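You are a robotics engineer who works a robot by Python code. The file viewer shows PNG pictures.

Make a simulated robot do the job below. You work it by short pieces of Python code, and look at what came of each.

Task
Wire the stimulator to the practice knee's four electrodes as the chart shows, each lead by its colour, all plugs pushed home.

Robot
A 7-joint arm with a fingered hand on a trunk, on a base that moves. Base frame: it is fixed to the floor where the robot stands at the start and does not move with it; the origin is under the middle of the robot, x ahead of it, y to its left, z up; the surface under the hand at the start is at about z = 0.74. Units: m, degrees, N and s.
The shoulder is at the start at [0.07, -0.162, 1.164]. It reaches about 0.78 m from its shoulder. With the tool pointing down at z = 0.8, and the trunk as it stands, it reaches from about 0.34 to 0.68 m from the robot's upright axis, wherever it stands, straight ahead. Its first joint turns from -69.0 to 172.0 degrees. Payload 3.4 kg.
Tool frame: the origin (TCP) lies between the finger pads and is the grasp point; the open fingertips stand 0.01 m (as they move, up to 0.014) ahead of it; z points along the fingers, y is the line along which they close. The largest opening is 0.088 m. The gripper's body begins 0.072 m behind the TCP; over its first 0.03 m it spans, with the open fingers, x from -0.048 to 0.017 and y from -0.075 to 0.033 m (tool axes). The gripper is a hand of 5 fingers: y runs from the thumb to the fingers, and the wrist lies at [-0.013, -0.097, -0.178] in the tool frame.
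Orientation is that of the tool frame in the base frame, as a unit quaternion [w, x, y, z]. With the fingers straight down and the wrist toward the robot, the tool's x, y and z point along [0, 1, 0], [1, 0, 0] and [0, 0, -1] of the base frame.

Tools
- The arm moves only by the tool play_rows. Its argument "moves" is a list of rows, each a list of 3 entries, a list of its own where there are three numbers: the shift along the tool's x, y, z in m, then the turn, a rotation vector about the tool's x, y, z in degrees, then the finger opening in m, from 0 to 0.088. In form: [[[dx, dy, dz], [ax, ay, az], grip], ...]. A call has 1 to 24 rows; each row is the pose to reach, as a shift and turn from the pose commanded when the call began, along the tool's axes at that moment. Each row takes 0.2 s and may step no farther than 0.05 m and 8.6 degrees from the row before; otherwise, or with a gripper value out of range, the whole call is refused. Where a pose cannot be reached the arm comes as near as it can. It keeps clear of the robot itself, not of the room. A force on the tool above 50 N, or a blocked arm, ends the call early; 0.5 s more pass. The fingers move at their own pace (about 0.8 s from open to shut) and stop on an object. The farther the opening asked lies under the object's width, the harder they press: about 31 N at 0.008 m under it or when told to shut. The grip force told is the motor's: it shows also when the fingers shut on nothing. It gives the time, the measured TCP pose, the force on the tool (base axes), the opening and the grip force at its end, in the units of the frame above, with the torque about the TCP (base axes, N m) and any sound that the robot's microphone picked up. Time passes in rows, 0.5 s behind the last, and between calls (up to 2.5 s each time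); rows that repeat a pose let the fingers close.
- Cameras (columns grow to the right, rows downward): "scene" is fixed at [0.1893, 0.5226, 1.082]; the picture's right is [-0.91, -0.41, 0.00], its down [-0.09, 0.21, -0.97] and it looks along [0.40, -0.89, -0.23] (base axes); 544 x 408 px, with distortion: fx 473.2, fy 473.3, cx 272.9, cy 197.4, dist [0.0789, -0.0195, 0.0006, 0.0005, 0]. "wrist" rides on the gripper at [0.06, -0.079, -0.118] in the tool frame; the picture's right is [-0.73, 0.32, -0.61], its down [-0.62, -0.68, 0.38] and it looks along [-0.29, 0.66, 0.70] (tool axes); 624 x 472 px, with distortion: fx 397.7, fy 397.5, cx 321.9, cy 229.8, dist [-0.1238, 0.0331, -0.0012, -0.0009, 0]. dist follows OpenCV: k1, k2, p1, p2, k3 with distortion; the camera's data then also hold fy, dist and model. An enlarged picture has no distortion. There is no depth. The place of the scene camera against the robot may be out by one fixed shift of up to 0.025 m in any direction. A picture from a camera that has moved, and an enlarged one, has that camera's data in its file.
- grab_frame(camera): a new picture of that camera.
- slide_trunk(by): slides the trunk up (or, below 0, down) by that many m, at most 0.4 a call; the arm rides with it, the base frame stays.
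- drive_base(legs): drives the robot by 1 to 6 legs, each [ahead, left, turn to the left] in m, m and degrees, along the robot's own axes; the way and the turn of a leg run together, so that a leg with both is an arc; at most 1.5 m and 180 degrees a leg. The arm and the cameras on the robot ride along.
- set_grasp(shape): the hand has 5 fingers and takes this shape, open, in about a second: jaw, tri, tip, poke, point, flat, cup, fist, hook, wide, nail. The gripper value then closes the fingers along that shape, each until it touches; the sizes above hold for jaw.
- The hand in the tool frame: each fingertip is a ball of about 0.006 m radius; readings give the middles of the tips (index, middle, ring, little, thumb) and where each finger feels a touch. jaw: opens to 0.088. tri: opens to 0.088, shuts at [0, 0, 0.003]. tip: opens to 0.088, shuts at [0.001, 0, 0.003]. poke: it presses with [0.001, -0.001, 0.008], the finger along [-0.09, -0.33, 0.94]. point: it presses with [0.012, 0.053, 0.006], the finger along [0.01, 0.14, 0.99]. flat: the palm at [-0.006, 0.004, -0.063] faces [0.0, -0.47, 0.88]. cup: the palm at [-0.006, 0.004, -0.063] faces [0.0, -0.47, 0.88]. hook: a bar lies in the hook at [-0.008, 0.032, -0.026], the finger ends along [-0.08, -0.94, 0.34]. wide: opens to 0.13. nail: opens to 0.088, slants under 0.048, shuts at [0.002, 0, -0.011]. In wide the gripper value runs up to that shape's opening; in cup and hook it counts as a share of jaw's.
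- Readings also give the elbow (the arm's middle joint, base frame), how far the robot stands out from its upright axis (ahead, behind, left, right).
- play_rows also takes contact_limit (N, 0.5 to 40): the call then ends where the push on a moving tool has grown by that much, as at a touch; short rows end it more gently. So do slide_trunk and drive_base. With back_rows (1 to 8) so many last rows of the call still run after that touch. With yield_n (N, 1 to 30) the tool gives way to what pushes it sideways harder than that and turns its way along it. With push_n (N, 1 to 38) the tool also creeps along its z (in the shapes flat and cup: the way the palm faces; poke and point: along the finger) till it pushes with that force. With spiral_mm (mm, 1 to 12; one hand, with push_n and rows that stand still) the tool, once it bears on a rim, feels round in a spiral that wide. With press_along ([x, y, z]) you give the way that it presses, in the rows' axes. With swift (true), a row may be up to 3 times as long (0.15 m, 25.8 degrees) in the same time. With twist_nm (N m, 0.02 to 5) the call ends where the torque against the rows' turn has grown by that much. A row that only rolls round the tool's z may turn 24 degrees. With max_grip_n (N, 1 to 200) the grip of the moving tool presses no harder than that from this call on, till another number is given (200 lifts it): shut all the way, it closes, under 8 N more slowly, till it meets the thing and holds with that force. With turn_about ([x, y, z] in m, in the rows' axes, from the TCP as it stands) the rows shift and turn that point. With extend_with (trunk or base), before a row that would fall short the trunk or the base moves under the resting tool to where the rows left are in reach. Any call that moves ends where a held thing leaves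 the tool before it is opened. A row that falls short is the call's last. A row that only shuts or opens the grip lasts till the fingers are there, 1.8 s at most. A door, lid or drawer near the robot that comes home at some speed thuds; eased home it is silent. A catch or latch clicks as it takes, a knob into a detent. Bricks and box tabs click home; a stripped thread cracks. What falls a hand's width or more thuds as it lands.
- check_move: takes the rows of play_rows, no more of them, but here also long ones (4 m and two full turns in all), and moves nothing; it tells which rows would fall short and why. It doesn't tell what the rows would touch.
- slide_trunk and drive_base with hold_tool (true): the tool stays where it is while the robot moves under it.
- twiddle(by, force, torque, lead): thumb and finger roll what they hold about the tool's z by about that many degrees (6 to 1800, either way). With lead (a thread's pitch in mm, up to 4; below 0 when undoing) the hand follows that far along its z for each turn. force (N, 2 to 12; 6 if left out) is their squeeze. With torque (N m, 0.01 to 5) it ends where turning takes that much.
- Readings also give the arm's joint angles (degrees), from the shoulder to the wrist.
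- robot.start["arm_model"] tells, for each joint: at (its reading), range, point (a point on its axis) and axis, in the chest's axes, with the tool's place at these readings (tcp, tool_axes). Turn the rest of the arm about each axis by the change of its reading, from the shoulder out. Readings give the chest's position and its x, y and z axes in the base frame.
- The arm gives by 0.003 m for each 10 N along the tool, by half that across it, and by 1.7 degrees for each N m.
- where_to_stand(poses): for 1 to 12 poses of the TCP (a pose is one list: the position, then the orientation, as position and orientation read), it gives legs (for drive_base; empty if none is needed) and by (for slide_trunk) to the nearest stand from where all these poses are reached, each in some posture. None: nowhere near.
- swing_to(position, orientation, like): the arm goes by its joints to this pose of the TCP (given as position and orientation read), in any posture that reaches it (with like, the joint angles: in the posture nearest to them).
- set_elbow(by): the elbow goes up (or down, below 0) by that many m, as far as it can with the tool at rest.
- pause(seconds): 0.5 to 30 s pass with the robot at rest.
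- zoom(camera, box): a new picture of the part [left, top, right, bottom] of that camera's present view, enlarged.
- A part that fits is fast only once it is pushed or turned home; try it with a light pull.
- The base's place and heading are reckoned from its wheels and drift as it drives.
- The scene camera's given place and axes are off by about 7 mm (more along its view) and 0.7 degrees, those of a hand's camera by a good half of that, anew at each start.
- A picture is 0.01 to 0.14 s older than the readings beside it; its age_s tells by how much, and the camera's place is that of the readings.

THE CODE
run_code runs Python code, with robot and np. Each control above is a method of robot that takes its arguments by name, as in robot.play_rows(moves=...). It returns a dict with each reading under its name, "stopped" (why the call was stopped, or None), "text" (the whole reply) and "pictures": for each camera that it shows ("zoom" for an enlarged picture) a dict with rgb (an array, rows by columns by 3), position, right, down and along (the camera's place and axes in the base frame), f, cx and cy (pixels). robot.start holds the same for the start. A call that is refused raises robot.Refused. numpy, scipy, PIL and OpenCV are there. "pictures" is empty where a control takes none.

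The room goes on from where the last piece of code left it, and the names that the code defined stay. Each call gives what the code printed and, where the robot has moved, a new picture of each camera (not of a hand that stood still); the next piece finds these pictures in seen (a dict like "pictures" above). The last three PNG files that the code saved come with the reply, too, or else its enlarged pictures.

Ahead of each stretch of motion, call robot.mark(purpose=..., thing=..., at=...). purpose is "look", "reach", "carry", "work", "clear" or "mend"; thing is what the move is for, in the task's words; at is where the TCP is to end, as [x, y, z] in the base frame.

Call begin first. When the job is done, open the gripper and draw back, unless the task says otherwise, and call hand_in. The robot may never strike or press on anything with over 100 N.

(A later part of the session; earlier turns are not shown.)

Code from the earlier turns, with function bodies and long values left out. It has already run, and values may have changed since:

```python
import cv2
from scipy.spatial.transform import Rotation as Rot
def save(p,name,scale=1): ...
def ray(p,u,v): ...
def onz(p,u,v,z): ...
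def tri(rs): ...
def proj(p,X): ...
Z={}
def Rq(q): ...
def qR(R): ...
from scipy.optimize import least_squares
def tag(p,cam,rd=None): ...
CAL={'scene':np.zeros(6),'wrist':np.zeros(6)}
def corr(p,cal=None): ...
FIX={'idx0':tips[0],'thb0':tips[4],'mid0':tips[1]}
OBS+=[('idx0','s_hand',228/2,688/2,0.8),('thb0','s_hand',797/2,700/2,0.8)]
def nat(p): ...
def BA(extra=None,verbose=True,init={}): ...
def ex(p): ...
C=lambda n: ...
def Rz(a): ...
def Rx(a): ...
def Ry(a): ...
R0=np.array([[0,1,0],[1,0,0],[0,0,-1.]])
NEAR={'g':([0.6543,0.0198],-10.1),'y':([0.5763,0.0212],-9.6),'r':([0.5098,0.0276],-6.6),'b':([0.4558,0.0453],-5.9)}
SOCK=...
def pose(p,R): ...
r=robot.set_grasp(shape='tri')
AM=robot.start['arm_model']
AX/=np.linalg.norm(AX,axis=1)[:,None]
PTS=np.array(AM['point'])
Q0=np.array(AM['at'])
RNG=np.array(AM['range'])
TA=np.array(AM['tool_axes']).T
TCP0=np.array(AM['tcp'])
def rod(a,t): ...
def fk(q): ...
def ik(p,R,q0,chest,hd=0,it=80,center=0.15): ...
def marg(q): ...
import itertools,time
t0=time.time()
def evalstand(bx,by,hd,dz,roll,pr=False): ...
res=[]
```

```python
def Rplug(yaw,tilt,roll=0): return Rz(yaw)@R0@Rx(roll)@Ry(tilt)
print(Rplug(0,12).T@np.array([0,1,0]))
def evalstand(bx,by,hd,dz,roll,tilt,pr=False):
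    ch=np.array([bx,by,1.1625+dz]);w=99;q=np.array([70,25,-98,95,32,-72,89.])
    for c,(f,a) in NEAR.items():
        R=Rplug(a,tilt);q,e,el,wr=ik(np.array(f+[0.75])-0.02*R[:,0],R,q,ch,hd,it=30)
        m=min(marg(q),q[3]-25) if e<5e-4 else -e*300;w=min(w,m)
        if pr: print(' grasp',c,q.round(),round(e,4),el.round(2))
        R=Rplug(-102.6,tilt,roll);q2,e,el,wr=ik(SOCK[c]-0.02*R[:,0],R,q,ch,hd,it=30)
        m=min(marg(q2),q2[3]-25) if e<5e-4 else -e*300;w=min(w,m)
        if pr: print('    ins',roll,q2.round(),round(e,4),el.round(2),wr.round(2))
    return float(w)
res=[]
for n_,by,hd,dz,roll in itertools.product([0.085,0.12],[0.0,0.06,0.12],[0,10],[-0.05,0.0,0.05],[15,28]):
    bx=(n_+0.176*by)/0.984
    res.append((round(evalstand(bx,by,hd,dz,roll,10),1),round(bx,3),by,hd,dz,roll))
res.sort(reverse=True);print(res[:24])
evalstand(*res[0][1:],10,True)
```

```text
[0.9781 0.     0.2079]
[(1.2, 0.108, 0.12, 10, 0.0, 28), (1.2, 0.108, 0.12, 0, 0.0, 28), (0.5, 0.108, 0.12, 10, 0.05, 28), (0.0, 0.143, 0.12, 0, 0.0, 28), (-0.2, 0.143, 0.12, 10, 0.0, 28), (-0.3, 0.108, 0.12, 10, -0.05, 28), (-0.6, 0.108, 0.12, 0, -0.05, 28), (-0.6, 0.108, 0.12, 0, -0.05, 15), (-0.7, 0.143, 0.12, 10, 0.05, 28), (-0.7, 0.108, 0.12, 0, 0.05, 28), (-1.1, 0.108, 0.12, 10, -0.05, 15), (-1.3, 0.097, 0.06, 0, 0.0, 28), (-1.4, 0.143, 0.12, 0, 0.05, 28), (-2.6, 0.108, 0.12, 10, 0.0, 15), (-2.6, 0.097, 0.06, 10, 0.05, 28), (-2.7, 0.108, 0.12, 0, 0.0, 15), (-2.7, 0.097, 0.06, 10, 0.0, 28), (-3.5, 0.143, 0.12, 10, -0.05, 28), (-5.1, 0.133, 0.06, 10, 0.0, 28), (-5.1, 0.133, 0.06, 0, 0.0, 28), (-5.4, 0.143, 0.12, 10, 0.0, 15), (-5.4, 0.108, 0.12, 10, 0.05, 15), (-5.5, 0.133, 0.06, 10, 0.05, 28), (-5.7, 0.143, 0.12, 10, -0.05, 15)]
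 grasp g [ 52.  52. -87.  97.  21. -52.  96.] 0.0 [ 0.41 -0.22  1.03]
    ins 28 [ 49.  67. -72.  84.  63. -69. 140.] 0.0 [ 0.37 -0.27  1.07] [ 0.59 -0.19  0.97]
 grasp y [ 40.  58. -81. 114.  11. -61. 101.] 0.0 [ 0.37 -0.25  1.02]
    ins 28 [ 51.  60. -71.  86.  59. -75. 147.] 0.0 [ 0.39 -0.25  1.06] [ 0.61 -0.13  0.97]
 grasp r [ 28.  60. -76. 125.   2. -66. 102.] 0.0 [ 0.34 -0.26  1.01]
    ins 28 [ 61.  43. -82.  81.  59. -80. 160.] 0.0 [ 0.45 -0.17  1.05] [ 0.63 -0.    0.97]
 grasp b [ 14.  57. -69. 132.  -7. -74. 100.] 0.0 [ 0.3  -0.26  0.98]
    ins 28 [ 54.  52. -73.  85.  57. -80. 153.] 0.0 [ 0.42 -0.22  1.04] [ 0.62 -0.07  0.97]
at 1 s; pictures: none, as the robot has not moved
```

```python
def ikbest(p,R,ch,hd,seeds=None):
    best=None
    for s in (seeds or [[70,25,-98,95,32,-72,89.],[30,90,-60,100,40,-50,80],[10,120,-40,100,60,-50,80],Q0]):
        q,e,el,wr=ik(p,R,s,ch,hd,it=25,center=0.03)
        m=min(marg(q),q[3]-20) if e<5e-4 else -e*300
        if best is None or m>best[0]: best=(m,q,el,wr)
    return best
for stand in [(0.11,0.06,0,0.0),(0.13,0.1,0,-0.05),(0.13,0.1,0,0.0)]:
    ch=np.array([stand[0],stand[1],1.1625+stand[3]]);print(stand)
    for tilt in (0,10):
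      for roll in (20,35,50):
        out=[]
        for c in 'gr':
            R=Rplug(-102.6,tilt,roll);m,q,el,wr=ikbest(SOCK[c]-0.02*R[:,0],R,ch,stand[2]);out.append((c,round(m,1),q.round().tolist(),el.round(2).tolist()))
        print(tilt,roll,out)
    for c in 'gb':
        f,a=NEAR[c];R=Rplug(a,5);print(c,ikbest(np.array(f+[0.75])-0.02*R[:,0],R,ch,stand[2]))
```

```text
(0.11, 0.06, 0, 0.0)
0 20 [('g', np.float64(-0.7), [70.0, 42.0, -95.0, 74.0, 69.0, -81.0, 140.0], [0.41, -0.29, 1.08]), ('r', np.float64(-2.1), [75.0, 12.0, -104.0, 54.0, 79.0, -81.0, 149.0], [0.48, -0.13, 1.08])]
0 35 [('g', np.float64(4.1), [59.0, 48.0, -76.0, 74.0, 71.0, -77.0, 129.0], [0.38, -0.31, 1.05]), ('r', np.float64(0.0), [64.0, 22.0, -80.0, 63.0, 67.0, -81.0, 144.0], [0.45, -0.19, 1.04])]
0 50 [('g', np.float64(13.8), [55.0, 51.0, -72.0, 70.0, 85.0, -67.0, 116.0], [0.36, -0.32, 1.05]), ('r', np.float64(8.3), [56.0, 28.0, -69.0, 67.0, 70.0, -73.0, 137.0], [0.42, -0.22, 1.01])]
10 20 [('g', np.float64(-0.8), [63.0, 45.0, -87.0, 83.0, 56.0, -81.0, 151.0], [0.39, -0.3, 1.06]), ('r', np.float64(-1.8), [73.0, 15.0, -101.0, 64.0, 66.0, -81.0, 164.0], [0.47, -0.15, 1.07])]
10 35 [('g', np.float64(8.4), [54.0, 51.0, -72.0, 84.0, 61.0, -73.0, 142.0], [0.36, -0.32, 1.04]), ('r', np.float64(0.0), [59.0, 24.0, -75.0, 73.0, 54.0, -81.0, 157.0], [0.44, -0.2, 1.02])]
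10 50 [('g', np.float64(21.2), [50.0, 55.0, -69.0, 80.0, 76.0, -60.0, 131.0], [0.34, -0.34, 1.04]), ('r', np.float64(10.6), [52.0, 29.0, -66.0, 77.0, 58.0, -70.0, 151.0], [0.41, -0.23, 1.0])]
g (np.float64(18.95784547974462), array([ 61.7931,  28.3637, -96.9566,  88.5443,  24.2995, -62.0422,
        94.9681]), array([ 0.4302, -0.2209,  1.0252]), array([ 0.5506, -0.0104,  0.9243]))
b (np.float64(-9.982073687013626), array([  6.9022,  27.3429, -55.9449, 125.8879, -11.0878, -81.    ,
        67.8245]), array([ 0.2319, -0.2212,  0.8824]), array([0.3539, 0.0074, 0.9251]))
(0.13, 0.1, 0, -0.05)
0 20 [('g', np.float64(-1.3), [81.0, 52.0, -103.0, 84.0, 74.0, -81.0, 139.0], [0.41, -0.28, 1.07]), ('r', np.float64(-0.7), [86.0, 22.0, -112.0, 73.0, 86.0, -81.0, 155.0], [0.49, -0.15, 1.08])]
0 35 [('g', np.float64(1.1), [64.0, 58.0, -77.0, 83.0, 76.0, -80.0, 128.0], [0.37, -0.3, 1.04]), ('r', np.float64(0.0), [73.0, 33.0, -89.0, 79.0, 76.0, -81.0, 149.0], [0.46, -0.2, 1.03])]
0 50 [('g', np.float64(10.2), [59.0, 61.0, -73.0, 77.0, 90.0, -71.0, 115.0], [0.35, -0.32, 1.03]), ('r', np.float64(4.5), [60.0, 39.0, -70.0, 81.0, 75.0, -77.0, 140.0], [0.43, -0.23, 0.99])]
10 20 [('g', np.float64(-1.6), [73.0, 55.0, -94.0, 93.0, 62.0, -81.0, 151.0], [0.39, -0.3, 1.05]), ('r', np.float64(-0.8), [84.0, 25.0, -109.0, 82.0, 74.0, -81.0, 169.0], [0.49, -0.17, 1.07])]
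10 35 [('g', np.float64(6.0), [58.0, 61.0, -73.0, 92.0, 67.0, -75.0, 140.0], [0.35, -0.32, 1.03]), ('r', np.float64(-0.3), [68.0, 35.0, -84.0, 87.0, 64.0, -81.0, 162.0], [0.45, -0.21, 1.02])]
10 50 [('g', np.float64(18.5), [54.0, 65.0, -70.0, 87.0, 82.0, -63.0, 129.0], [0.33, -0.33, 1.03]), ('r', np.float64(6.7), [55.0, 40.0, -66.0, 90.0, 64.0, -74.0, 154.0], [0.41, -0.24, 0.98])]
g (np.float64(14.628783263177482), array([ 66.6601,  38.9996, -96.7932, 103.1538,  27.691 , -66.3712,
        94.1418]), array([ 0.4359, -0.2314,  1.0079]), array([ 0.5506, -0.0104,  0.9243]))
b (np.float64(-22.05508754515957), array([  64.0015,   40.3176, -117.504 ,  141.1927,    7.2948,  -81.    ,
        119.188 ]), array([ 0.4197, -0.2403,  0.9896]), array([0.352 , 0.0059, 0.9286]))
(0.13, 0.1, 0, 0.0)
0 20 [('g', np.float64(-0.5), [67.0, 49.0, -91.0, 78.0, 66.0, -81.0, 137.0], [0.41, -0.27, 1.08]), ('r', np.float64(-1.0), [76.0, 21.0, -105.0, 66.0, 77.0, -81.0, 153.0], [0.49, -0.14, 1.08])]
0 35 [('g', np.float64(6.5), [58.0, 54.0, -76.0, 76.0, 73.0, -75.0, 126.0], [0.38, -0.29, 1.06]), ('r', np.float64(0.2), [62.0, 30.0, -80.0, 73.0, 67.0, -81.0, 145.0], [0.45, -0.19, 1.04])]
0 50 [('g', np.float64(15.5), [54.0, 57.0, -74.0, 71.0, 89.0, -66.0, 111.0], [0.36, -0.3, 1.06]), ('r', np.float64(9.2), [55.0, 36.0, -69.0, 75.0, 72.0, -72.0, 136.0], [0.42, -0.22, 1.02])]
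10 20 [('g', np.float64(0.0), [58.0, 52.0, -81.0, 87.0, 54.0, -81.0, 147.0], [0.38, -0.29, 1.06]), ('r', np.float64(-1.3), [73.0, 24.0, -102.0, 75.0, 65.0, -81.0, 166.0], [0.48, -0.16, 1.07])]
10 35 [('g', np.float64(11.9), [53.0, 57.0, -73.0, 85.0, 64.0, -69.0, 139.0], [0.36, -0.3, 1.05]), ('r', np.float64(0.0), [57.0, 32.0, -74.0, 81.0, 55.0, -81.0, 157.0], [0.44, -0.2, 1.02])]
10 50 [('g', np.float64(24.3), [49.0, 61.0, -71.0, 81.0, 81.0, -57.0, 126.0], [0.34, -0.32, 1.06]), ('r', np.float64(12.1), [50.0, 37.0, -66.0, 83.0, 61.0, -69.0, 150.0], [0.41, -0.23, 1.0])]
g (np.float64(19.931517992662734), array([ 61.0447,  36.1904, -97.7014,  95.6325,  22.2229, -61.0685,
        95.832 ]), array([ 0.4314, -0.2186,  1.031 ]), array([ 0.5506, -0.0104,  0.9243]))
b (np.float64(-5.471266492300105), array([  8.2783,  38.81  , -61.0599, 131.0231,  -9.0019, -81.    ,
        76.1735]), array([ 0.2515, -0.2338,  0.9118]), array([0.3544, 0.0075, 0.9245]))
at 1 s; pictures: none, as the robot has not moved
```

```python
def evalstand(bx,by,hd,dz,roll,tilt,pr=False,cs='gyrb'):
    ch=np.array([bx,by,1.1625+dz]);w=99;seed=[[30,80,-80,80,40,-55,95]]
    for c in cs:
        f,a=NEAR[c]
        R=Rplug(a,tilt);m,q,el,wr=ikbest(np.array(f+[0.75])-0.02*R[:,0],R,ch,hd,seed);w=min(w,m)
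        if pr: print(' grasp',c,q.round(),round(m,1),el.round(2))
        R=Rplug(-102.6,tilt,roll);m,q,el,wr=ikbest(SOCK[c]-0.02*R[:,0],R,ch,hd,seed);w=min(w,m)
        if pr: print('    ins',roll,q.round(),round(m,1),el.round(2),wr.round(2))
    return float(w)
res=[]
for n_,by,hd,dz in itertools.product([0.06,0.115],[0.06,0.14,0.22],[15,35,55],[-0.02,0.05,0.12]):
    bx=(n_+0.176*by)/0.984
    res.append((round(evalstand(bx,by,hd,dz,12,8,cs='grb'),1),round(bx,3),by,hd,dz))
res.sort(reverse=True);print(res[:30])
evalstand(*res[0][1:],12,8,True)
```

```text
[(12.1, 0.1, 0.22, 35, 0.12), (9.1, 0.1, 0.22, 35, 0.05), (8.1, 0.086, 0.14, 35, 0.12), (7.8, 0.1, 0.22, 15, 0.12), (6.8, 0.072, 0.06, 55, 0.12), (6.1, 0.156, 0.22, 35, 0.12), (5.2, 0.086, 0.14, 15, 0.12), (4.4, 0.156, 0.22, 35, -0.02), (4.2, 0.156, 0.22, 35, 0.05), (4.0, 0.142, 0.14, 35, 0.12), (2.9, 0.156, 0.22, 15, 0.12), (2.9, 0.072, 0.06, 35, 0.12), (1.5, 0.1, 0.22, 35, -0.02), (0.6, 0.072, 0.06, 55, 0.05), (0.0, 0.086, 0.14, 55, -0.02), (-0.3, 0.086, 0.14, 35, 0.05), (-0.6, 0.128, 0.06, 35, 0.12), (-0.9, 0.142, 0.14, 35, 0.05), (-1.5, 0.142, 0.14, 15, 0.12), (-1.6, 0.1, 0.22, 15, 0.05), (-2.2, 0.086, 0.14, 55, 0.12), (-2.8, 0.072, 0.06, 15, 0.12), (-2.9, 0.156, 0.22, 15, 0.05), (-2.9, 0.072, 0.06, 35, 0.05), (-3.0, 0.128, 0.06, 15, 0.12), (-3.1, 0.128, 0.06, 15, 0.05), (-3.3, 0.142, 0.14, 15, 0.05), (-3.3, 0.086, 0.14, 15, 0.05), (-4.0, 0.086, 0.14, 55, 0.05), (-4.0, 0.086, 0.14, 15, -0.02)]
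 grasp g [  9.  69. -69.  73. -14. -23. 138.] 33.7 [ 0.44 -0.08  1.15]
    ins 12 [ 16.  70. -74.  43.  83. -39. 126.] 23.2 [ 0.45 -0.08  1.16] [ 0.61 -0.14  0.97]
 grasp y [  5.  73. -77.  88. -26. -37. 155.] 17.4 [ 0.43 -0.1   1.17]
    ins 12 [ 20.  70. -72.  54.  70. -47. 140.] 31.5 [ 0.45 -0.07  1.16] [ 0.62 -0.08  0.97]
 grasp r [  2.  74. -84.  97. -34. -48. 160.] 12.1 [ 0.42 -0.1   1.17]
    ins 12 [ 29.  62. -68.  61.  57. -64. 152.] 16.7 [ 0.47 -0.03  1.14] [0.65 0.05 0.97]
 grasp b [  1.  71. -89. 104. -36. -59. 159.] 12.8 [ 0.41 -0.1   1.16]
    ins 12 [ 25.  67. -70.  60.  62. -56. 148.] 24.2 [ 0.46 -0.06  1.16] [ 0.64 -0.01  0.97]
at 1 s; pictures: none, as the robot has not moved
```

```python
res=[]
for n_,by,hd,dz in itertools.product([0.07,0.1],[0.08,0.13,0.18],[25,35,45],[0.12,0.16]):
    bx=(n_+0.176*by)/0.984
    res.append((round(evalstand(bx,by,hd,dz,14,8,cs='grb'),1),round(bx,3),by,hd,dz))
res.sort(reverse=True);print(res[:30])
evalstand(*res[0][1:],14,8,True)
evalstand(0.115,0.14,35,0.12,14,8,True)
```

```text
[(17.9, 0.103, 0.18, 35, 0.16), (14.9, 0.103, 0.18, 25, 0.16), (14.6, 0.094, 0.13, 35, 0.16), (13.9, 0.103, 0.18, 35, 0.12), (12.9, 0.085, 0.08, 45, 0.16), (12.3, 0.134, 0.18, 25, 0.16), (12.3, 0.094, 0.13, 25, 0.16), (12.2, 0.094, 0.13, 45, 0.16), (11.6, 0.134, 0.18, 35, 0.16), (11.6, 0.085, 0.08, 35, 0.16), (10.4, 0.125, 0.13, 35, 0.16), (9.0, 0.085, 0.08, 25, 0.16), (8.9, 0.094, 0.13, 45, 0.12), (8.7, 0.116, 0.08, 35, 0.16), (8.6, 0.094, 0.13, 35, 0.12), (8.5, 0.125, 0.13, 25, 0.16), (8.4, 0.134, 0.18, 35, 0.12), (8.4, 0.085, 0.08, 45, 0.12), (7.8, 0.103, 0.18, 25, 0.12), (7.1, 0.125, 0.13, 35, 0.12), (6.3, 0.134, 0.18, 25, 0.12), (6.3, 0.116, 0.08, 25, 0.16), (4.6, 0.085, 0.08, 35, 0.12), (4.5, 0.125, 0.13, 45, 0.16), (4.3, 0.094, 0.13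, 25, 0.12), (4.1, 0.116, 0.08, 45, 0.16), (3.5, 0.103, 0.18, 45, 0.12), (2.8, 0.116, 0.08, 35, 0.12), (2.8, 0.103, 0.18, 45, 0.16), (2.4, 0.085, 0.08, 25, 0.12)]
 grasp g [ 12.  59. -69.  65. -13. -25. 134.] 37.5 [ 0.44 -0.09  1.15]
    ins 14 [ 16.  63. -72.  39.  79. -39. 129.] 19.3 [ 0.45 -0.09  1.17] [ 0.61 -0.14  0.97]
 grasp y [  6.  63. -75.  81. -24. -39. 148.] 23.6 [ 0.42 -0.11  1.16]
    ins 14 [ 20.  62. -70.  49.  67. -47. 142.] 29.0 [ 0.46 -0.09  1.17] [ 0.62 -0.08  0.97]
 grasp r [  3.  64. -81.  90. -31. -49. 154.] 18.2 [ 0.41 -0.12  1.16]
    ins 14 [ 29.  53. -67.  53.  54. -62. 152.] 19.2 [ 0.48 -0.03  1.15] [0.65 0.04 0.97]
 grasp b [  1.  62. -85.  96. -33. -59. 154.] 17.9 [ 0.4  -0.12  1.15]
    ins 14 [ 25.  59. -68.  53.  59. -55. 149.] 23.3 [ 0.47 -0.07  1.16] [ 0.64 -0.02  0.97]
 grasp g [ 18.  65. -75.  83.  -5. -37. 131.] 41.4 [ 0.46 -0.14  1.14]
    ins 14 [ 17.  75. -74.  67.  66. -45. 152.] 19.9 [ 0.46 -0.17  1.18] [ 0.61 -0.14  0.97]
 grasp y [ 12.  68. -80.  97. -15. -49. 142.] 30.2 [ 0.45 -0.16  1.14]
    ins 14 [ 21.  71. -71.  72.  59. -55. 158.] 14.4 [ 0.47 -0.15  1.17] [ 0.62 -0.08  0.97]
 grasp r [  8.  67. -84. 105. -24. -59. 146.] 22.4 [ 0.44 -0.16  1.14]
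    ins 14 [ 31.  58. -67.  70.  52. -72. 162.] 9.1 [ 0.49 -0.09  1.13] [0.65 0.04 0.97]
 grasp b [  5.  63. -87. 110. -28. -68. 147.] 12.6 [ 0.43 -0.16  1.12]
    ins 14 [ 26.  65. -68.  73.  55. -64. 161.] 11.5 [ 0.48 -0.13  1.15] [ 0.64 -0.02  0.97]
at 1 s; pictures: none, as the robot has not moved
```

```python
print(evalstand(0.10,0.18,30,0.16,14,8,True))
def brief(r):
    print('stop:',r['stopped'],'| t',r['clock'],'P',r['position'],'F',r['wrist_force'],'T',r['wrist_torque'],'w',r['grip_width'],'ff',r['finger_force'],'q',r['joint angles'])
    known=('clock','position','orientation','wrist_force','wrist_torque','grip_width','finger_force','shape','fingertips','joint angles','elbow','trunk travel','robot x','stands out','chest','at ')
    ex=[l for l in r['text'].split('\n') if not l.startswith(known)]
    if ex: print('   ',' / '.join(ex))
robot.mark(purpose='reach',thing='green lead, stimulator-end plug',at=[0.651,0.0,0.75])
r=robot.slide_trunk(by=0.16,hold_tool=True);brief(r)
r=robot.drive_base(legs=[[0.145,0.15,30]]);print(r['text'])
LAST=r
```

```text
grasp g [ 18.  55. -71.  63.  -7. -24. 124.] 43.4 [ 0.42 -0.09  1.14]
    ins 14 [ 22.  59. -70.  37.  71. -43. 127.] 17.3 [ 0.43 -0.1   1.16] [ 0.61 -0.14  0.97]
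 grasp y [ 11.  61. -75.  80. -20. -37. 139.] 33.0 [ 0.4  -0.12  1.15]
    ins 14 [ 26.  57. -69.  46.  61. -51. 139.] 26.4 [ 0.44 -0.09  1.16] [ 0.62 -0.08  0.97]
 grasp r [  7.  62. -80.  90. -28. -46. 146.] 26.3 [ 0.39 -0.14  1.16]
    ins 14 [ 34.  46. -67.  48.  51. -64. 148.] 16.8 [ 0.46 -0.03  1.14] [0.65 0.04 0.97]
 grasp b [  4.  60. -84.  96. -32. -56. 147.] 24.8 [ 0.38 -0.13  1.15]
    ins 14 [ 30.  53. -68.  49.  55. -58. 145.] 22.8 [ 0.45 -0.07  1.15] [ 0.64 -0.02  0.97]
16.795800214105427
stop: None | t 3.8 P [0.341, -0.4284, 1.0228] F [0.7, -0.6, -0.9] T [-0.01, -0.02, -0.02] w 0.0865 ff 0.0 q [36.6, 104.9, -75.9, 116.7, 50.0, -17.3, 44.9]
clock: 9.2
position: [0.434, -0.3297, 1.023]
orientation: [-0.001, 0.654, 0.756, 0.001]
wrist_force: [0.3, 0.5, 0.4]
wrist_torque: [0.0, 0.01, 0.0]
grip_width: 0.0865
finger_force: 0.0
shape: tri
fingertips: [[0.0072, 0.0487, 0.0021], [-0.0071, 0.0499, 0.0035], [-0.0214, -0.0059, -0.0461], [-0.0311, -0.0067, -0.0521], [0.0006, -0.05, 0.0013]]
joint angles: [36.6, 105.0, -75.8, 116.8, 50.2, -17.4, 44.8]
elbow: [0.1425, -0.408, 1.3702]
trunk travel left (down, up): [-0.809, 0.131]
robot x, y, heading: [0.035, 0.0465, 8.3]
stands out: [0.405, 0.261, 0.261, 0.534]
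chest position: [0.0359, 0.0446, 1.3224]
chest axes: [[0.9897, 0.1431, -0.0003], [-0.1431, 0.9897, 0.0015], [0.0005, -0.0014, 1.0]]
stops so far: 1
stopped in leg 1: the robot was blocked (base on something outside, left, 0.04 m up); the commanded pose is now the measured one
at 9 s; pictures: scene, wrist
```

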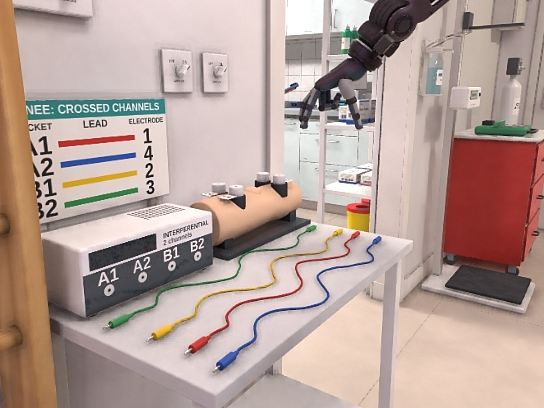

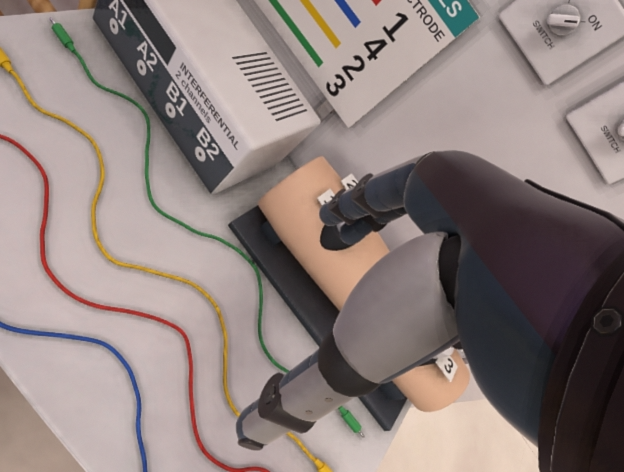

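```python
Z['W1']=tag(seen['wrist'],'wrist',r);Z['S1']=tag(seen['scene'],'scene',r)
Z['w1_a']=tag(robot.zoom(camera='wrist',box=[0,0,225,170])['pictures']['zoom'],'wrist',r)
res=[]
for bx,by,hd,dz,roll in itertools.product([0.07,0.1,0.125],[0.0],[8,25,40,55],[0.12,0.16,0.2],[14,20]):
    res.append((round(evalstand(bx,by,hd,dz,roll,8,cs='grb'),1),round(bx,3),by,hd,dz,roll))
res.sort(reverse=True);print(res[:20]);print([x for x in res if x[3]==8][:6])
evalstand(*res[0][1:],8,True)
```

```text
[(12.8, 0.1, 0.0, 40, 0.2, 20), (11.2, 0.07, 0.0, 40, 0.16, 20), (10.1, 0.1, 0.0, 25, 0.16, 20), (9.1, 0.07, 0.0, 40, 0.16, 14), (9.0, 0.07, 0.0, 55, 0.2, 20), (8.6, 0.07, 0.0, 55, 0.16, 14), (8.5, 0.07, 0.0, 55, 0.16, 20), (6.9, 0.1, 0.0, 40, 0.16, 20), (6.7, 0.1, 0.0, 40, 0.16, 14), (6.6, 0.125, 0.0, 25, 0.16, 20), (5.9, 0.07, 0.0, 25, 0.12, 20), (5.8, 0.1, 0.0, 55, 0.2, 14), (5.6, 0.125, 0.0, 40, 0.2, 20), (5.4, 0.07, 0.0, 40, 0.12, 20), (5.3, 0.1, 0.0, 55, 0.2, 20), (5.1, 0.125, 0.0, 40, 0.2, 14), (4.8, 0.125, 0.0, 25, 0.2, 20), (3.7, 0.07, 0.0, 55, 0.12, 14), (3.5, 0.07, 0.0, 55, 0.12, 20), (2.8, 0.125, 0.0, 25, 0.16, 14)]
[(0.1, 0.125, 0.0, 8, 0.12, 20), (-0.8, 0.1, 0.0, 8, 0.12, 20), (-2.5, 0.125, 0.0, 8, 0.16, 20), (-2.6, 0.125, 0.0, 8, 0.12, 14), (-4.8, 0.1, 0.0, 8, 0.12, 14), (-6.0, 0.125, 0.0, 8, 0.16, 14)]
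 grasp g [ 24.  40. -75.  55.  -3. -37. 127.] 34.8 [ 0.46 -0.14  1.13]
    ins 20 [ 17.  57. -68.  56.  60. -46. 158.] 14.2 [ 0.46 -0.22  1.19] [ 0.6  -0.16  0.97]
 grasp y [ 18.  43. -78.  72. -10. -51. 136.] 30.3 [ 0.44 -0.17  1.13]
    ins 20 [ 23.  51. -66.  54.  56. -53. 160.] 12.3 [ 0.47 -0.19  1.17] [ 0.62 -0.1   0.97]
 grasp r [ 14.  43. -81.  81. -16. -59. 140.] 21.6 [ 0.43 -0.18  1.13]
    ins 20 [ 35.  33. -63.  35.  51. -61. 156.] 14.8 [ 0.48 -0.08  1.15] [0.65 0.02 0.97]
 grasp b [ 12.  39. -84.  86. -19. -68. 141.] 13.4 [ 0.41 -0.17  1.11]
    ins 20 [ 28.  43. -64.  48.  53. -59. 159.] 12.8 [ 0.48 -0.14  1.16] [ 0.63 -0.04  0.97]
at 9 s; pictures: 023_zoom.png
```

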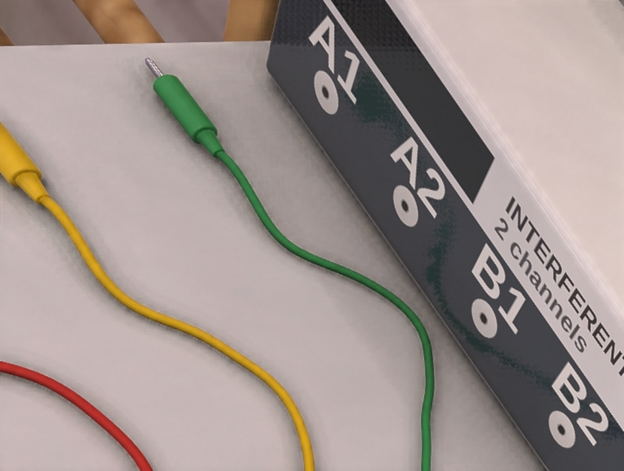

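```python
for s in [(0.085,0.01,35),(0.09,0.01,33),(0.08,0.01,37)]: print(s,evalstand(*s,0.16,17,8))
def leg(r,x,y,h):
    x0,y0,h0=r['robot x, y, heading'];th=np.radians(h-h0)
    d=Rz(-(h0+h)/2)[:2,:2]@np.array([x-x0,y-y0])/(np.sinc(th/2/np.pi))
    return [float(d[0]),float(d[1]),float(h-h0)]
L=leg(r,0.085,0.008,35);print(L)
robot.mark(purpose='reach',thing='green lead, stimulator-end plug',at=[0.651,0.0,0.75])
r=robot.drive_base(legs=[L]);print(r['text']);LAST=r
```

```text
(0.085, 0.01, 35) 10.526271332946067
(0.09, 0.01, 33) 9.749840047992379
(0.08, 0.01, 37) 11.004738307120832
[0.03256255233745714, -0.054724624080327175, 26.7]
clock: 11.2
position: [0.6112, -0.1466, 1.0239]
orientation: [-0.001, 0.46, 0.888, 0.001]
wrist_force: [0.1, -0.9, -0.4]
wrist_torque: [-0.01, 0.0, 0.02]
grip_width: 0.0865
finger_force: 0.0
shape: tri
fingertips: [[0.0072, 0.0487, 0.0021], [-0.0071, 0.0499, 0.0035], [-0.0214, -0.0059, -0.0461], [-0.0311, -0.0067, -0.0521], [0.0006, -0.05, 0.0013]]
joint angles: [36.7, 105.0, -75.8, 116.9, 50.1, -17.5, 45.0]
elbow: [0.3951, -0.3475, 1.3697]
trunk travel left (down, up): [-0.809, 0.131]
robot x, y, heading: [0.0842, 0.0047, 35.4]
stands out: [0.404, 0.261, 0.261, 0.535]
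chest position: [0.0872, 0.0051, 1.3234]
chest axes: [[0.8163, 0.5776, 0.0009], [-0.5776, 0.8163, 0.0024], [0.0007, -0.0025, 1.0]]
stops so far: 1
at 11 s; pictures: scene, wrist
```

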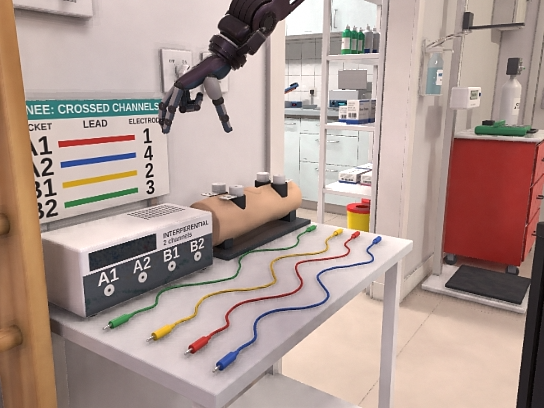

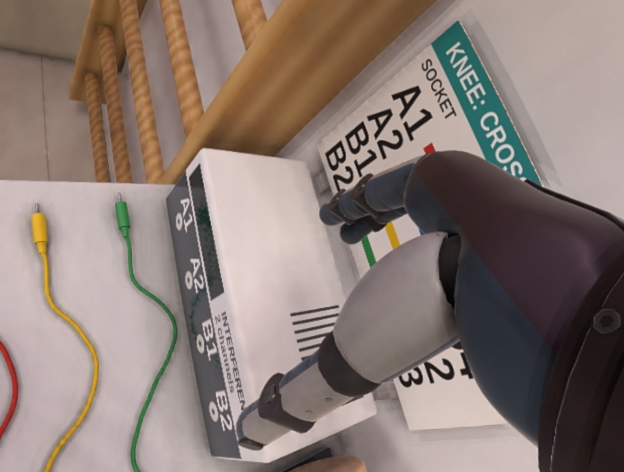

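```python
def zoom(name,cam,box,show=True):
    rr=robot.zoom(camera=cam,box=[int(round(b)) for b in box]);p=tag(rr['pictures']['zoom'],cam,LAST);p['stand']=STAND;Z[name]=p;return p
for k in Z: Z[k].setdefault('stand',1 if k in('W1','S1','w1_a') else 0)
STAND=2
Z['W2']=tag(seen['wrist'],'wrist',LAST);Z['W2']['stand']=2
zoom('w2_pl','wrist',[20,180,150,278]);zoom('w2_so','wrist',[30,200,330,427]);zoom('s2_hand','scene',[150,70,250,145]);
```

```text
at 11 s; pictures: 026_zoom.png, 027_zoom.png, 028_zoom.png
```

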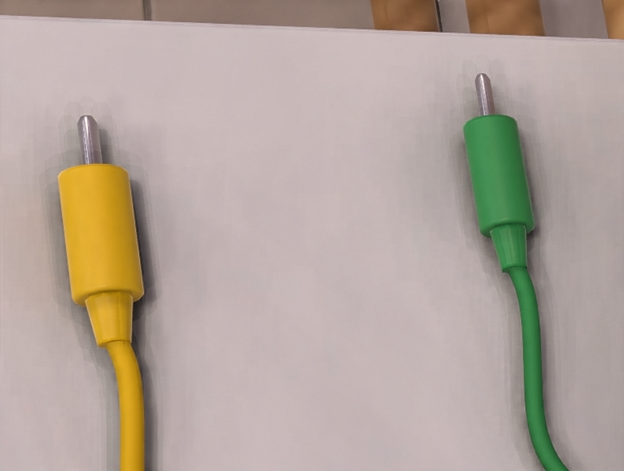

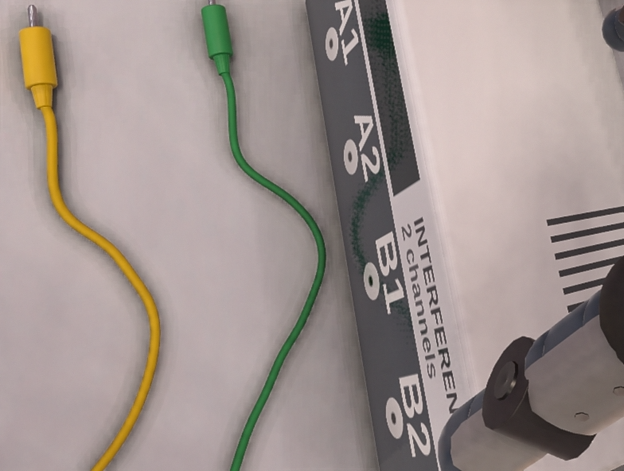

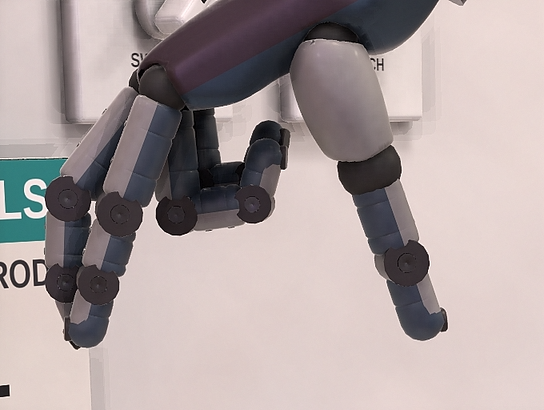

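```python
STP={0:np.array([0,0,0.]),1:np.array([0.035,0.0465,0]),2:np.array([0.0842,0.0047,0])}
CAL.update({'st0':np.zeros(3),'st1':np.zeros(3)});REF=2
def stT(k,cal):
    if k==REF: return np.eye(3),np.zeros(3)
    c=cal['st%d'%k];R=Rz(np.degrees(c[2]));return R,STP[k]-R@STP[k]+np.array([c[0],c[1],0])
def corr(p,cal=None):
    cal=cal or CAL;c=cal[p['cam']]
    A=np.stack([p['right'],p['down'],p['along']],1).astype(float)
    U,_,Vt=np.linalg.svd(A);A=U@Vt
    pos=np.array(p['position'])+A@c[:3];A2=A@Rot.from_rotvec(c[3:]).as_matrix()
    R,t=stT(p['stand'] if p['cam']=='wrist' else 0,cal)
    q=dict(p);q['position']=R@pos+t;q['right'],q['down'],q['along']=(R@A2).T
    return q
def toolpose(p,cal=None):
    R,t=stT(p['stand'],cal or CAL);return R@p['P']+t,R@p['R']
def dark(pn,u,v,rad=7):
    g=Z[pn]['rgb'].astype(float).mean(2)
    for _ in range(4):
        yy,xx=np.mgrid[0:g.shape[0],0:g.shape[1]];m=(xx-u)**2+(yy-v)**2<rad**2
        lo,hi=g[m].min(),np.percentile(g[m],90);w=np.clip((lo+0.6*(hi-lo))-g,0,None)*m
        u,v=(w*xx).sum()/w.sum(),(w*yy).sum()/w.sum()
    return round(u,2),round(v,2)
OBS=[o for o in OBS if o[0] not in FIX]
TFIX={'idx':np.array([0.0048,0.0484,0.0017]),'thb':np.array([0.0006,-0.05,0.0013]),'idx2':np.array([0.0072,0.0487,0.0021])}
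OBS+=[('T:idx','s_hand',114,344,0.8),('T:thb','s_hand',398.5,350,0.8),('T:idx2','s2_hand',87,328,0.8),('T:thb','s2_hand',421,322,0.8)]
for n,pn,u,v,rad in [('A1','s_sock',81,252,11),('A2','s_sock',219,199,11),('A1','w1_a',326,92,7),('A2','w1_a',405.5,206,7),('B1','w1_a',484,319,7),('B2','w1_a',562,430,7),('A1','w2_so',332,44,4),('A2','w2_so',350,157,4),('B1','w2_so',371,281,4.5),('B2','w2_so',394,417,5)]:
    uv=dark(pn,u,v,rad);print(n,pn,uv);OBS.append((n,pn,*uv,0.3))
OBS+=[('ngt','s_gy',44,236.5,0.5),('ngt','w1_a',147,59,0.5),('ngt','w2_pl',481.5,74,0.5),('nyt','s_gy',279,305,0.5),('nyt','w2_pl',86.5,116,0.5),
      ('ngb','s_gy',201,162,0.7),('ngb','w1_a',217,150,0.7),('ngb','w2_pl',514,266,0.7),('nyb','s_gy',428,222,0.7),('nyb','w1_a',40,195,0.7),('nyb','w2_pl',116,339,0.7)]
def BA(extra=None,verbose=True):
    names=sorted({o[0] for o in OBS if o[0] not in ['T:'+k for k in TFIX]})
    keys=list(CAL);sz=[len(CAL[k]) for k in keys];off=np.r_[0,np.cumsum(sz)]
    x0=[CAL[k] for k in keys]
    for n in names:
        rs=[]
        for o in OBS:
            if o[0]==n:
                a,d=ray(corr(Z[o[1]]),o[2],o[3])
                if n.startswith('T:'):
                    P,R=toolpose(Z[o[1]]);a,d=R.T@(a-P),R.T@d
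                rs.append((a,d))
        x0.append(tri(rs)[0])
    x0=np.concatenate(x0)
    def un(x):
        pts={n:x[off[-1]+3*i:off[-1]+3*i+3] for i,n in enumerate(names)};pts.update({'T:'+k:v for k,v in TFIX.items()})
        return {k:x[off[i]:off[i+1]] for i,k in enumerate(keys)},pts
    def f(x):
        cal,pts=un(x);r=[]
        cs={n:corr(Z[n],cal) for n in {o[1] for o in OBS}}
        for n,pn,u,v,s in OBS:
            X=pts[n]
            if n.startswith('T:'):
                P,R=toolpose(Z[pn],cal);X=P+R@X
            r+=list((proj(cs[pn],X)[0]-[u,v])/nat(Z[pn])/s)
        r+=list(cal['scene'][:3]/0.015)+list(cal['scene'][3:]/np.radians(0.5))+list(cal['wrist'][:3]/0.003)+list(cal['wrist'][3:]/np.radians(0.3))
        for k in keys[2:]: r+=list(cal[k]/[0.006,0.006,np.radians(0.8)])
        if extra: r+=list(extra(pts))
        return np.array(r)
    s=least_squares(f,x0,x_scale=0.001,loss='soft_l1',f_scale=2.0)
    cal,pts=un(s.x);CAL.update(cal)
    cov=np.linalg.inv(s.jac.T@s.jac);sd=np.sqrt(np.diag(cov))
    if verbose:
        print('cal',cal['scene'][:3],np.degrees(cal['scene'][3:]),cal['wrist'][:3],np.degrees(cal['wrist'][3:]),[cal[k] for k in keys[2:]],'cost',round(s.cost,1))
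        for i,n in enumerate(names): print(n,pts[n],(sd[off[-1]+3*i:off[-1]+3*i+3]*1000).round(1))
        print([(o[0],o[1],np.round(s.fun[2*i:2*i+2],1).tolist()) for i,o in enumerate(OBS) if np.abs(s.fun[2*i:2*i+2]).max()>1.5])
    return pts
def ex(p):
    zs=[p[k][2] for k in ['gtip','ytip','gback','yback','rback','bback','ngt','nyt','ngb','nyb']]
    s=[p[k] for k in ('A1','A2','B1','B2')]
    return [(np.mean(zs)-0.747)/0.006]+[(z-np.mean(zs))/0.0007 for z in zs]+[(p['E1'][2]-p['E2'][2])/0.0003]+[(s[0][2]-s[3][2])/0.0002]+list((s[0]-2*s[1]+s[2])/0.0002)+list((s[1]-2*s[2]+s[3])/0.0002)
PT=BA(ex)
```

```text
A1 s_sock (np.float64(80.77), np.float64(252.03))
A2 s_sock (np.float64(218.83), np.float64(199.23))
A1 w1_a (np.float64(324.87), np.float64(91.95))
A2 w1_a (np.float64(404.4), np.float64(205.63))
B1 w1_a (np.float64(483.08), np.float64(318.06))
B2 w1_a (np.float64(560.93), np.float64(429.39))
A1 w2_so (np.float64(330.69), np.float64(43.41))
A2 w2_so (np.float64(349.51), np.float64(156.43))
B1 w2_so (np.float64(370.27), np.float64(280.65))
B2 w2_so (np.float64(393.08), np.float64(417.77))
cal [ 0.0138 -0.0083  0.0025] [ 0.245   0.1617 -0.3685] [-0.0004 -0.0005 -0.0085] [ 0.1973 -0.0183  0.3341] [array([ 0.0015, -0.0004,  0.0052]), array([0.0031, 0.0015, 0.0084])] cost 10.8
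A1 [ 0.6939 -0.0139  0.779 ] [2.7 2.4 2.6]
A2 [ 0.6805 -0.0759  0.779 ] [2.6 2.4 2.6]
B1 [ 0.6671 -0.1379  0.779 ] [2.4 2.6 2.6]
B2 [ 0.6537 -0.1999  0.779 ] [2.3 2.8 2.6]
E1 [ 0.6647 -0.3718  0.8805] [2.6 3.8 2. ]
E2 [ 0.7129 -0.3803  0.8805] [2.8 4.  2. ]
bback [ 0.3897 -0.5097  0.7494] [3.2 4.9 2.9]
gback [ 0.5571 -0.5299  0.7493] [3.1 5.1 2.9]
gtip [ 0.5492 -0.5796  0.7496] [3.3 5.6 2.9]
ngb [ 0.6473 -0.008   0.7499] [2.6 2.4 2.9]
ngt [0.6562 0.0416 0.7494] [2.7 2.5 2.8]
nyb [ 0.5699 -0.0066  0.7498] [2.3 2.4 2.8]
nyt [0.5776 0.0433 0.7494] [2.4 2.5 2.8]
rback [ 0.4446 -0.5272  0.7493] [3.1 5.  2.9]
yback [ 0.4895 -0.531   0.7494] [3.1 5.1 2.9]
ytip [ 0.4814 -0.5799  0.7497] [3.3 5.5 2.9]
[]
at 11 s; pictures: none, as the robot has not moved
```

```python
from scipy.interpolate import CubicSpline,PchipInterpolator
from scipy.spatial.transform import Slerp
def cur(): return np.array(LAST['position']),Rq(LAST['orientation'])
GRIP=0.088
def rows_for(wps,grip=None,vmax=0.04,wmax=7.5,gspan=(0,0.7)):
    """wps: list of (P,R). smooth path from the present pose"""
    P0,R0_=cur();Ps=[P0]+[np.array(w[0],float) for w in wps];Rs=[R0_]+[w[1] for w in wps]
    seg=[max(np.linalg.norm(Ps[i+1]-Ps[i])/vmax,np.degrees(Rot.from_matrix(Rs[i].T@Rs[i+1]).magnitude())/wmax,1e-3) for i in range(len(wps))]
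    s=np.r_[0,np.cumsum(seg)];pc=PchipInterpolator(s,np.array(Ps));sl=Slerp(s,Rot.from_matrix(Rs))
    n=max(2,int(np.ceil(s[-1]+1.5)))
    while True:
        v=np.minimum(1,np.minimum(np.arange(n)+0.8,n-np.arange(n)-0.4)/1.8);u=np.clip(np.cumsum(v)/v.sum()*s[-1],0,s[-1])
        PP=pc(u);RR=sl(u).as_matrix()
        dp=np.linalg.norm(np.diff(np.r_[[P0],PP],axis=0),axis=1).max()
        Ra=[R0_]+list(RR);dr=max(np.degrees(Rot.from_matrix(Ra[i].T@Ra[i+1]).magnitude()) for i in range(n))
        if dp<min(0.049,vmax*1.2) and dr<8.4: break
        n+=1
    g1=GRIP if grip is None else grip
    out=[]
    for i in range(n):
        a=np.clip(((i+1)/n-gspan[0])/(gspan[1]-gspan[0]),0,1)
        out.append((PP[i],RR[i],GRIP+(g1-GRIP)*a))
    return out
def rel(path,P0,R0_): return [[(R0_.T@(p-P0)).round(5).tolist(),np.degrees(Rot.from_matrix(R0_.T@R).as_rotvec()).round(3).tolist(),round(float(g),4)] for p,R,g in path]
def check(path):
    P0,R0_=cur();idx=np.unique(np.linspace(0,len(path)-1,min(24,len(path))).round().astype(int))
    r=robot.check_move(moves=rel([path[i] for i in idx],P0,R0_));return r['text']
def play(path,**kw):
    global LAST,GRIP
    P0,R0_=cur()
    for i in range(0,len(path),24):
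        ch=path[i:i+24]
        r=robot.play_rows(moves=rel(ch,P0,R0_),**kw);LAST=r;GRIP=ch[-1][2];brief(r)
        if r['stopped']: break
        P0,R0_=ch[-1][0],ch[-1][1]
    P,R=cur();print('   err mm',((P-path[-1][0])*1000).round(1),'deg',np.degrees(Rot.from_matrix(R@path[-1][1].T).as_rotvec()).round(2))
    return r
def yaw_of(d): return np.degrees(np.arctan2(-d[0],d[1]))
d=PT['ngt']-PT['ngb'];d[2]=0;d/=np.linalg.norm(d);print(yaw_of(d))
Rg=Rplug(yaw_of(d),7);Pg=PT['ngt']-d*(0.0127+0.0185)
path=rows_for([(Pg+[-0.015,-0.02,0.15],Rplug(0,7)),(Pg+[-0.004,0,0.06],Rg)],grip=0.03)
print(len(path),check(path))
```

```text
-10.167102968212976
9 every row is in reach
fingertips at the last pose, as now bent (base frame): [[0.696, 0.011, 0.808], [0.695, -0.003, 0.805], [0.636, -0.012, 0.852], [0.633, -0.023, 0.857], [0.598, 0.021, 0.808]]
at 11 s; pictures: scene, wrist
```

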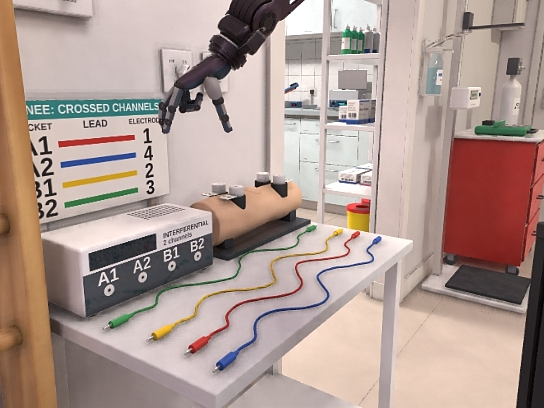

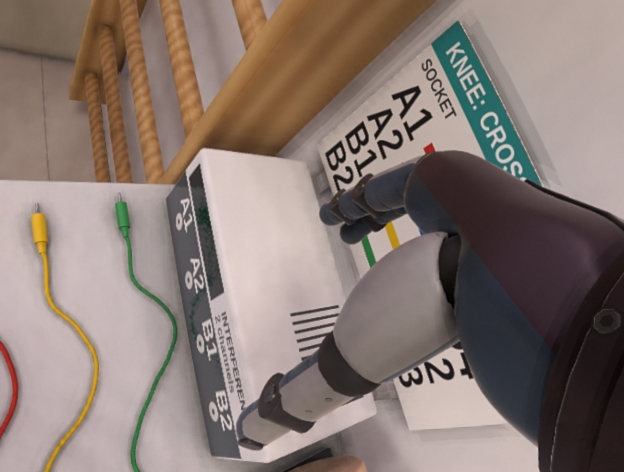

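```python
robot.mark(purpose='reach',thing='green lead, stimulator-end plug',at=Pg.round(3).tolist())
path=rows_for([(Pg+[-0.015,-0.02,0.15],Rplug(0,7)),(Pg+[-0.004,0,0.055],Rg)],grip=0.03,vmax=0.033,gspan=(0,0.4))
r=play(path);print(r['fingertips'])
def zoom_at(name,cam,X,half):
    base=dict(LAST['pictures'][cam]) if cam in LAST.get('pictures',{}) else dict(robot.grab_frame(camera=cam)['pictures'][cam])
    base['cam']=cam;base['stand']=STAND
    u,v=proj(corr(base),X)[0];H,W=base['rgb'].shape[:2];hv=half*H/W
    u=np.clip(u,half,W-half);v=np.clip(v,hv,H-hv)
    return zoom(name,cam,[u-half,v-hv,u+half,v+hv])
zoom_at('w3_g','wrist',Pg,70);zoom_at('w3_so','wrist',PT['A2'],150);zoom_at('s3_g','scene',Pg+[0,0,0.04],70);
```

```text
stop: None | t 14.2 P [0.6472, 0.011, 0.8034] F [0.0, -0.5, 0.3] T [0.01, -0.02, -0.01] w 0.0288 ff 0.0 q [34.5, 50.6, -80.0, 81.9, 9.3, -53.8, 116.1]
    joints allow a turn about the tool's z of: [100.0, -120.0] / stops so far: 1
   err mm [ 0.5  0.1 -1. ] deg [-0.33  0.    0.01]
[[0.0071, 0.0203, 0.0039], [-0.0071, 0.0206, 0.0032], [-0.0209, -0.0057, -0.0474], [-0.0311, -0.0067, -0.0521], [0.0001, -0.0223, 0.0035]]
at 14 s; pictures: scene, wrist, 033_zoom.png, 035_zoom.png, 037_zoom.png
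```

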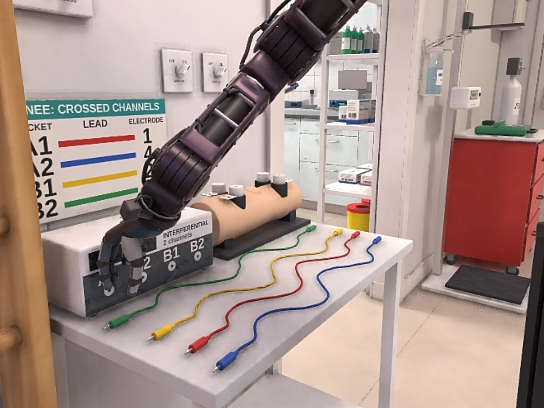

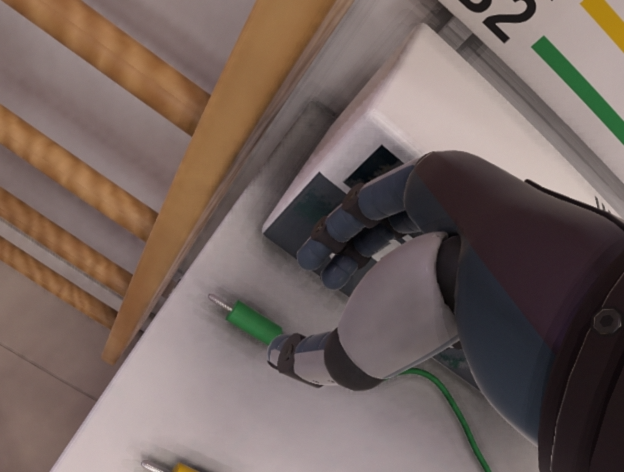

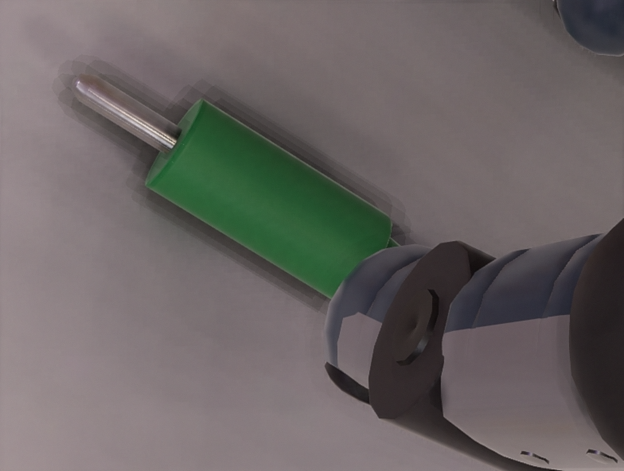

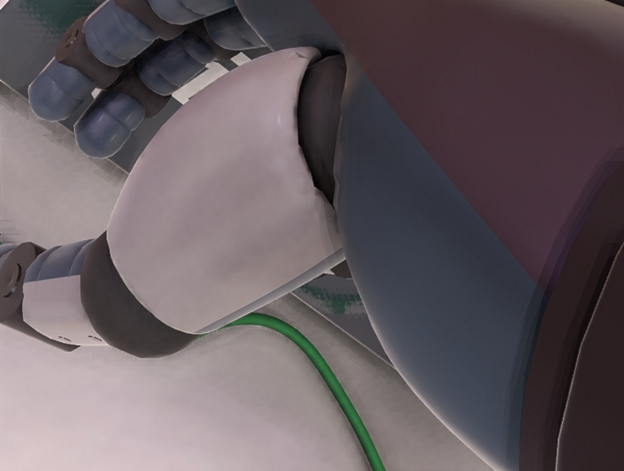

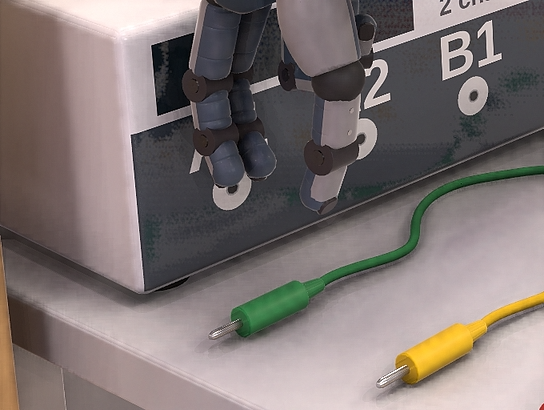

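```python
ft=np.array(LAST['fingertips']);TFIX.update({'i3':ft[0],'m3':ft[1],'t3':ft[4]})
Z['W3']=tag(seen['wrist'],'wrist',LAST);Z['W3']['stand']=2
OBS+=[('ngt','w3_g',74.5,83,0.6),('T:i3','s3_g',228,169,0.6),('T:m3','s3_g',259,163,0.6),('T:t3','s3_g',321,193,0.6),('nyt','W3',141,463,1.0)]
PT=BA(ex)
PIN,BODY,RB=0.0127,0.028,0.0066
def basis(d):
    d=d/np.linalg.norm(d);a=np.cross(d,[0.3,0.2,1]);a/=np.linalg.norm(a);return a,np.cross(d,a)
def circ(c,d,r,n=40):
    a,b=basis(d);t=np.linspace(0,2*np.pi,n);return c+r*(np.outer(np.cos(t),a)+np.outer(np.sin(t),b))
def overlay(pn,name,plugs=(),pts=(),balls=(),sc=2):
    p=corr(Z[pn]);im=cv2.resize(Z[pn]['rgb'],None,fx=sc,fy=sc,interpolation=cv2.INTER_CUBIC)
    S=lambda uv:((uv+0.5)*sc-0.5)
    def poly(X,col): cv2.polylines(im,[(S(proj(p,X))*16).astype(np.int32)],False,col,1,cv2.LINE_AA,4)
    for tip,d in plugs:
        poly(circ(tip-d*PIN,d,RB),(255,0,255));poly(circ(tip-d*(PIN+BODY),d,RB),(255,0,255));poly(np.array([tip,tip-d*(PIN+BODY+0.01)]),(0,255,255));poly(circ(tip-0.002*d,d,0.002),(255,0,255))
    for X in pts:
        u,v=S(proj(p,X)[0]);cv2.drawMarker(im,(int(round(u)),int(round(v))),(255,0,0),cv2.MARKER_CROSS,9,1)
    for X in balls: poly(circ(X,X-p['position'],0.006),(255,255,0))
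    save(im,name)
d=PT['ngt']-PT['ngb'];d[2]=0;d/=np.linalg.norm(d)
P,R=cur();tp=P+ft@R.T
overlay('w3_g','a.png',[(PT['ngt'],d)],balls=tp);overlay('s3_g','b.png',[(PT['ngt'],d)],balls=tp);overlay('W3','c.png',[(PT['ngt'],d)],balls=tp)
```

```text
cal [ 0.0118 -0.0064 -0.0037] [ 0.3035  0.1722 -0.3258] [ 0.0008 -0.001  -0.0095] [ 0.1571 -0.0618  0.3369] [array([-0.0001, -0.0016,  0.0042]), array([0.0019, 0.0001, 0.0088])] cost 13.2
A1 [ 0.6952 -0.0132  0.7773] [0.7 0.7 0.8]
A2 [ 0.6817 -0.0757  0.7773] [0.7 0.7 0.8]
B1 [ 0.6682 -0.1382  0.7773] [0.8 0.7 0.8]
B2 [ 0.6547 -0.2007  0.7773] [1.  0.8 0.8]
E1 [ 0.6655 -0.374   0.8796] [1.8 1.2 1.1]
E2 [ 0.714  -0.3826  0.8797] [1.8 1.2 1.1]
bback [ 0.3883 -0.5127  0.7474] [2.6 2.2 1. ]
gback [ 0.5569 -0.5332  0.7473] [2.8 1.9 1.1]
gtip [ 0.5489 -0.5833  0.7476] [3.  2.1 1.1]
ngb [ 0.6482 -0.0072  0.7479] [0.9 0.9 1. ]
ngt [0.6571 0.0429 0.7474] [0.7 0.9 0.9]
nyb [ 0.5703 -0.0057  0.7478] [0.9 1.  0.9]
nyt [0.5781 0.0446 0.7474] [0.8 1.  0.8]
rback [ 0.4436 -0.5304  0.7473] [2.7 2.1 1.1]
yback [ 0.4889 -0.5342  0.7474] [2.7 2.  1.1]
ytip [ 0.4806 -0.5835  0.7477] [2.9 2.2 1.1]
[]
at 14 s; pictures: a.png, b.png, c.png
```

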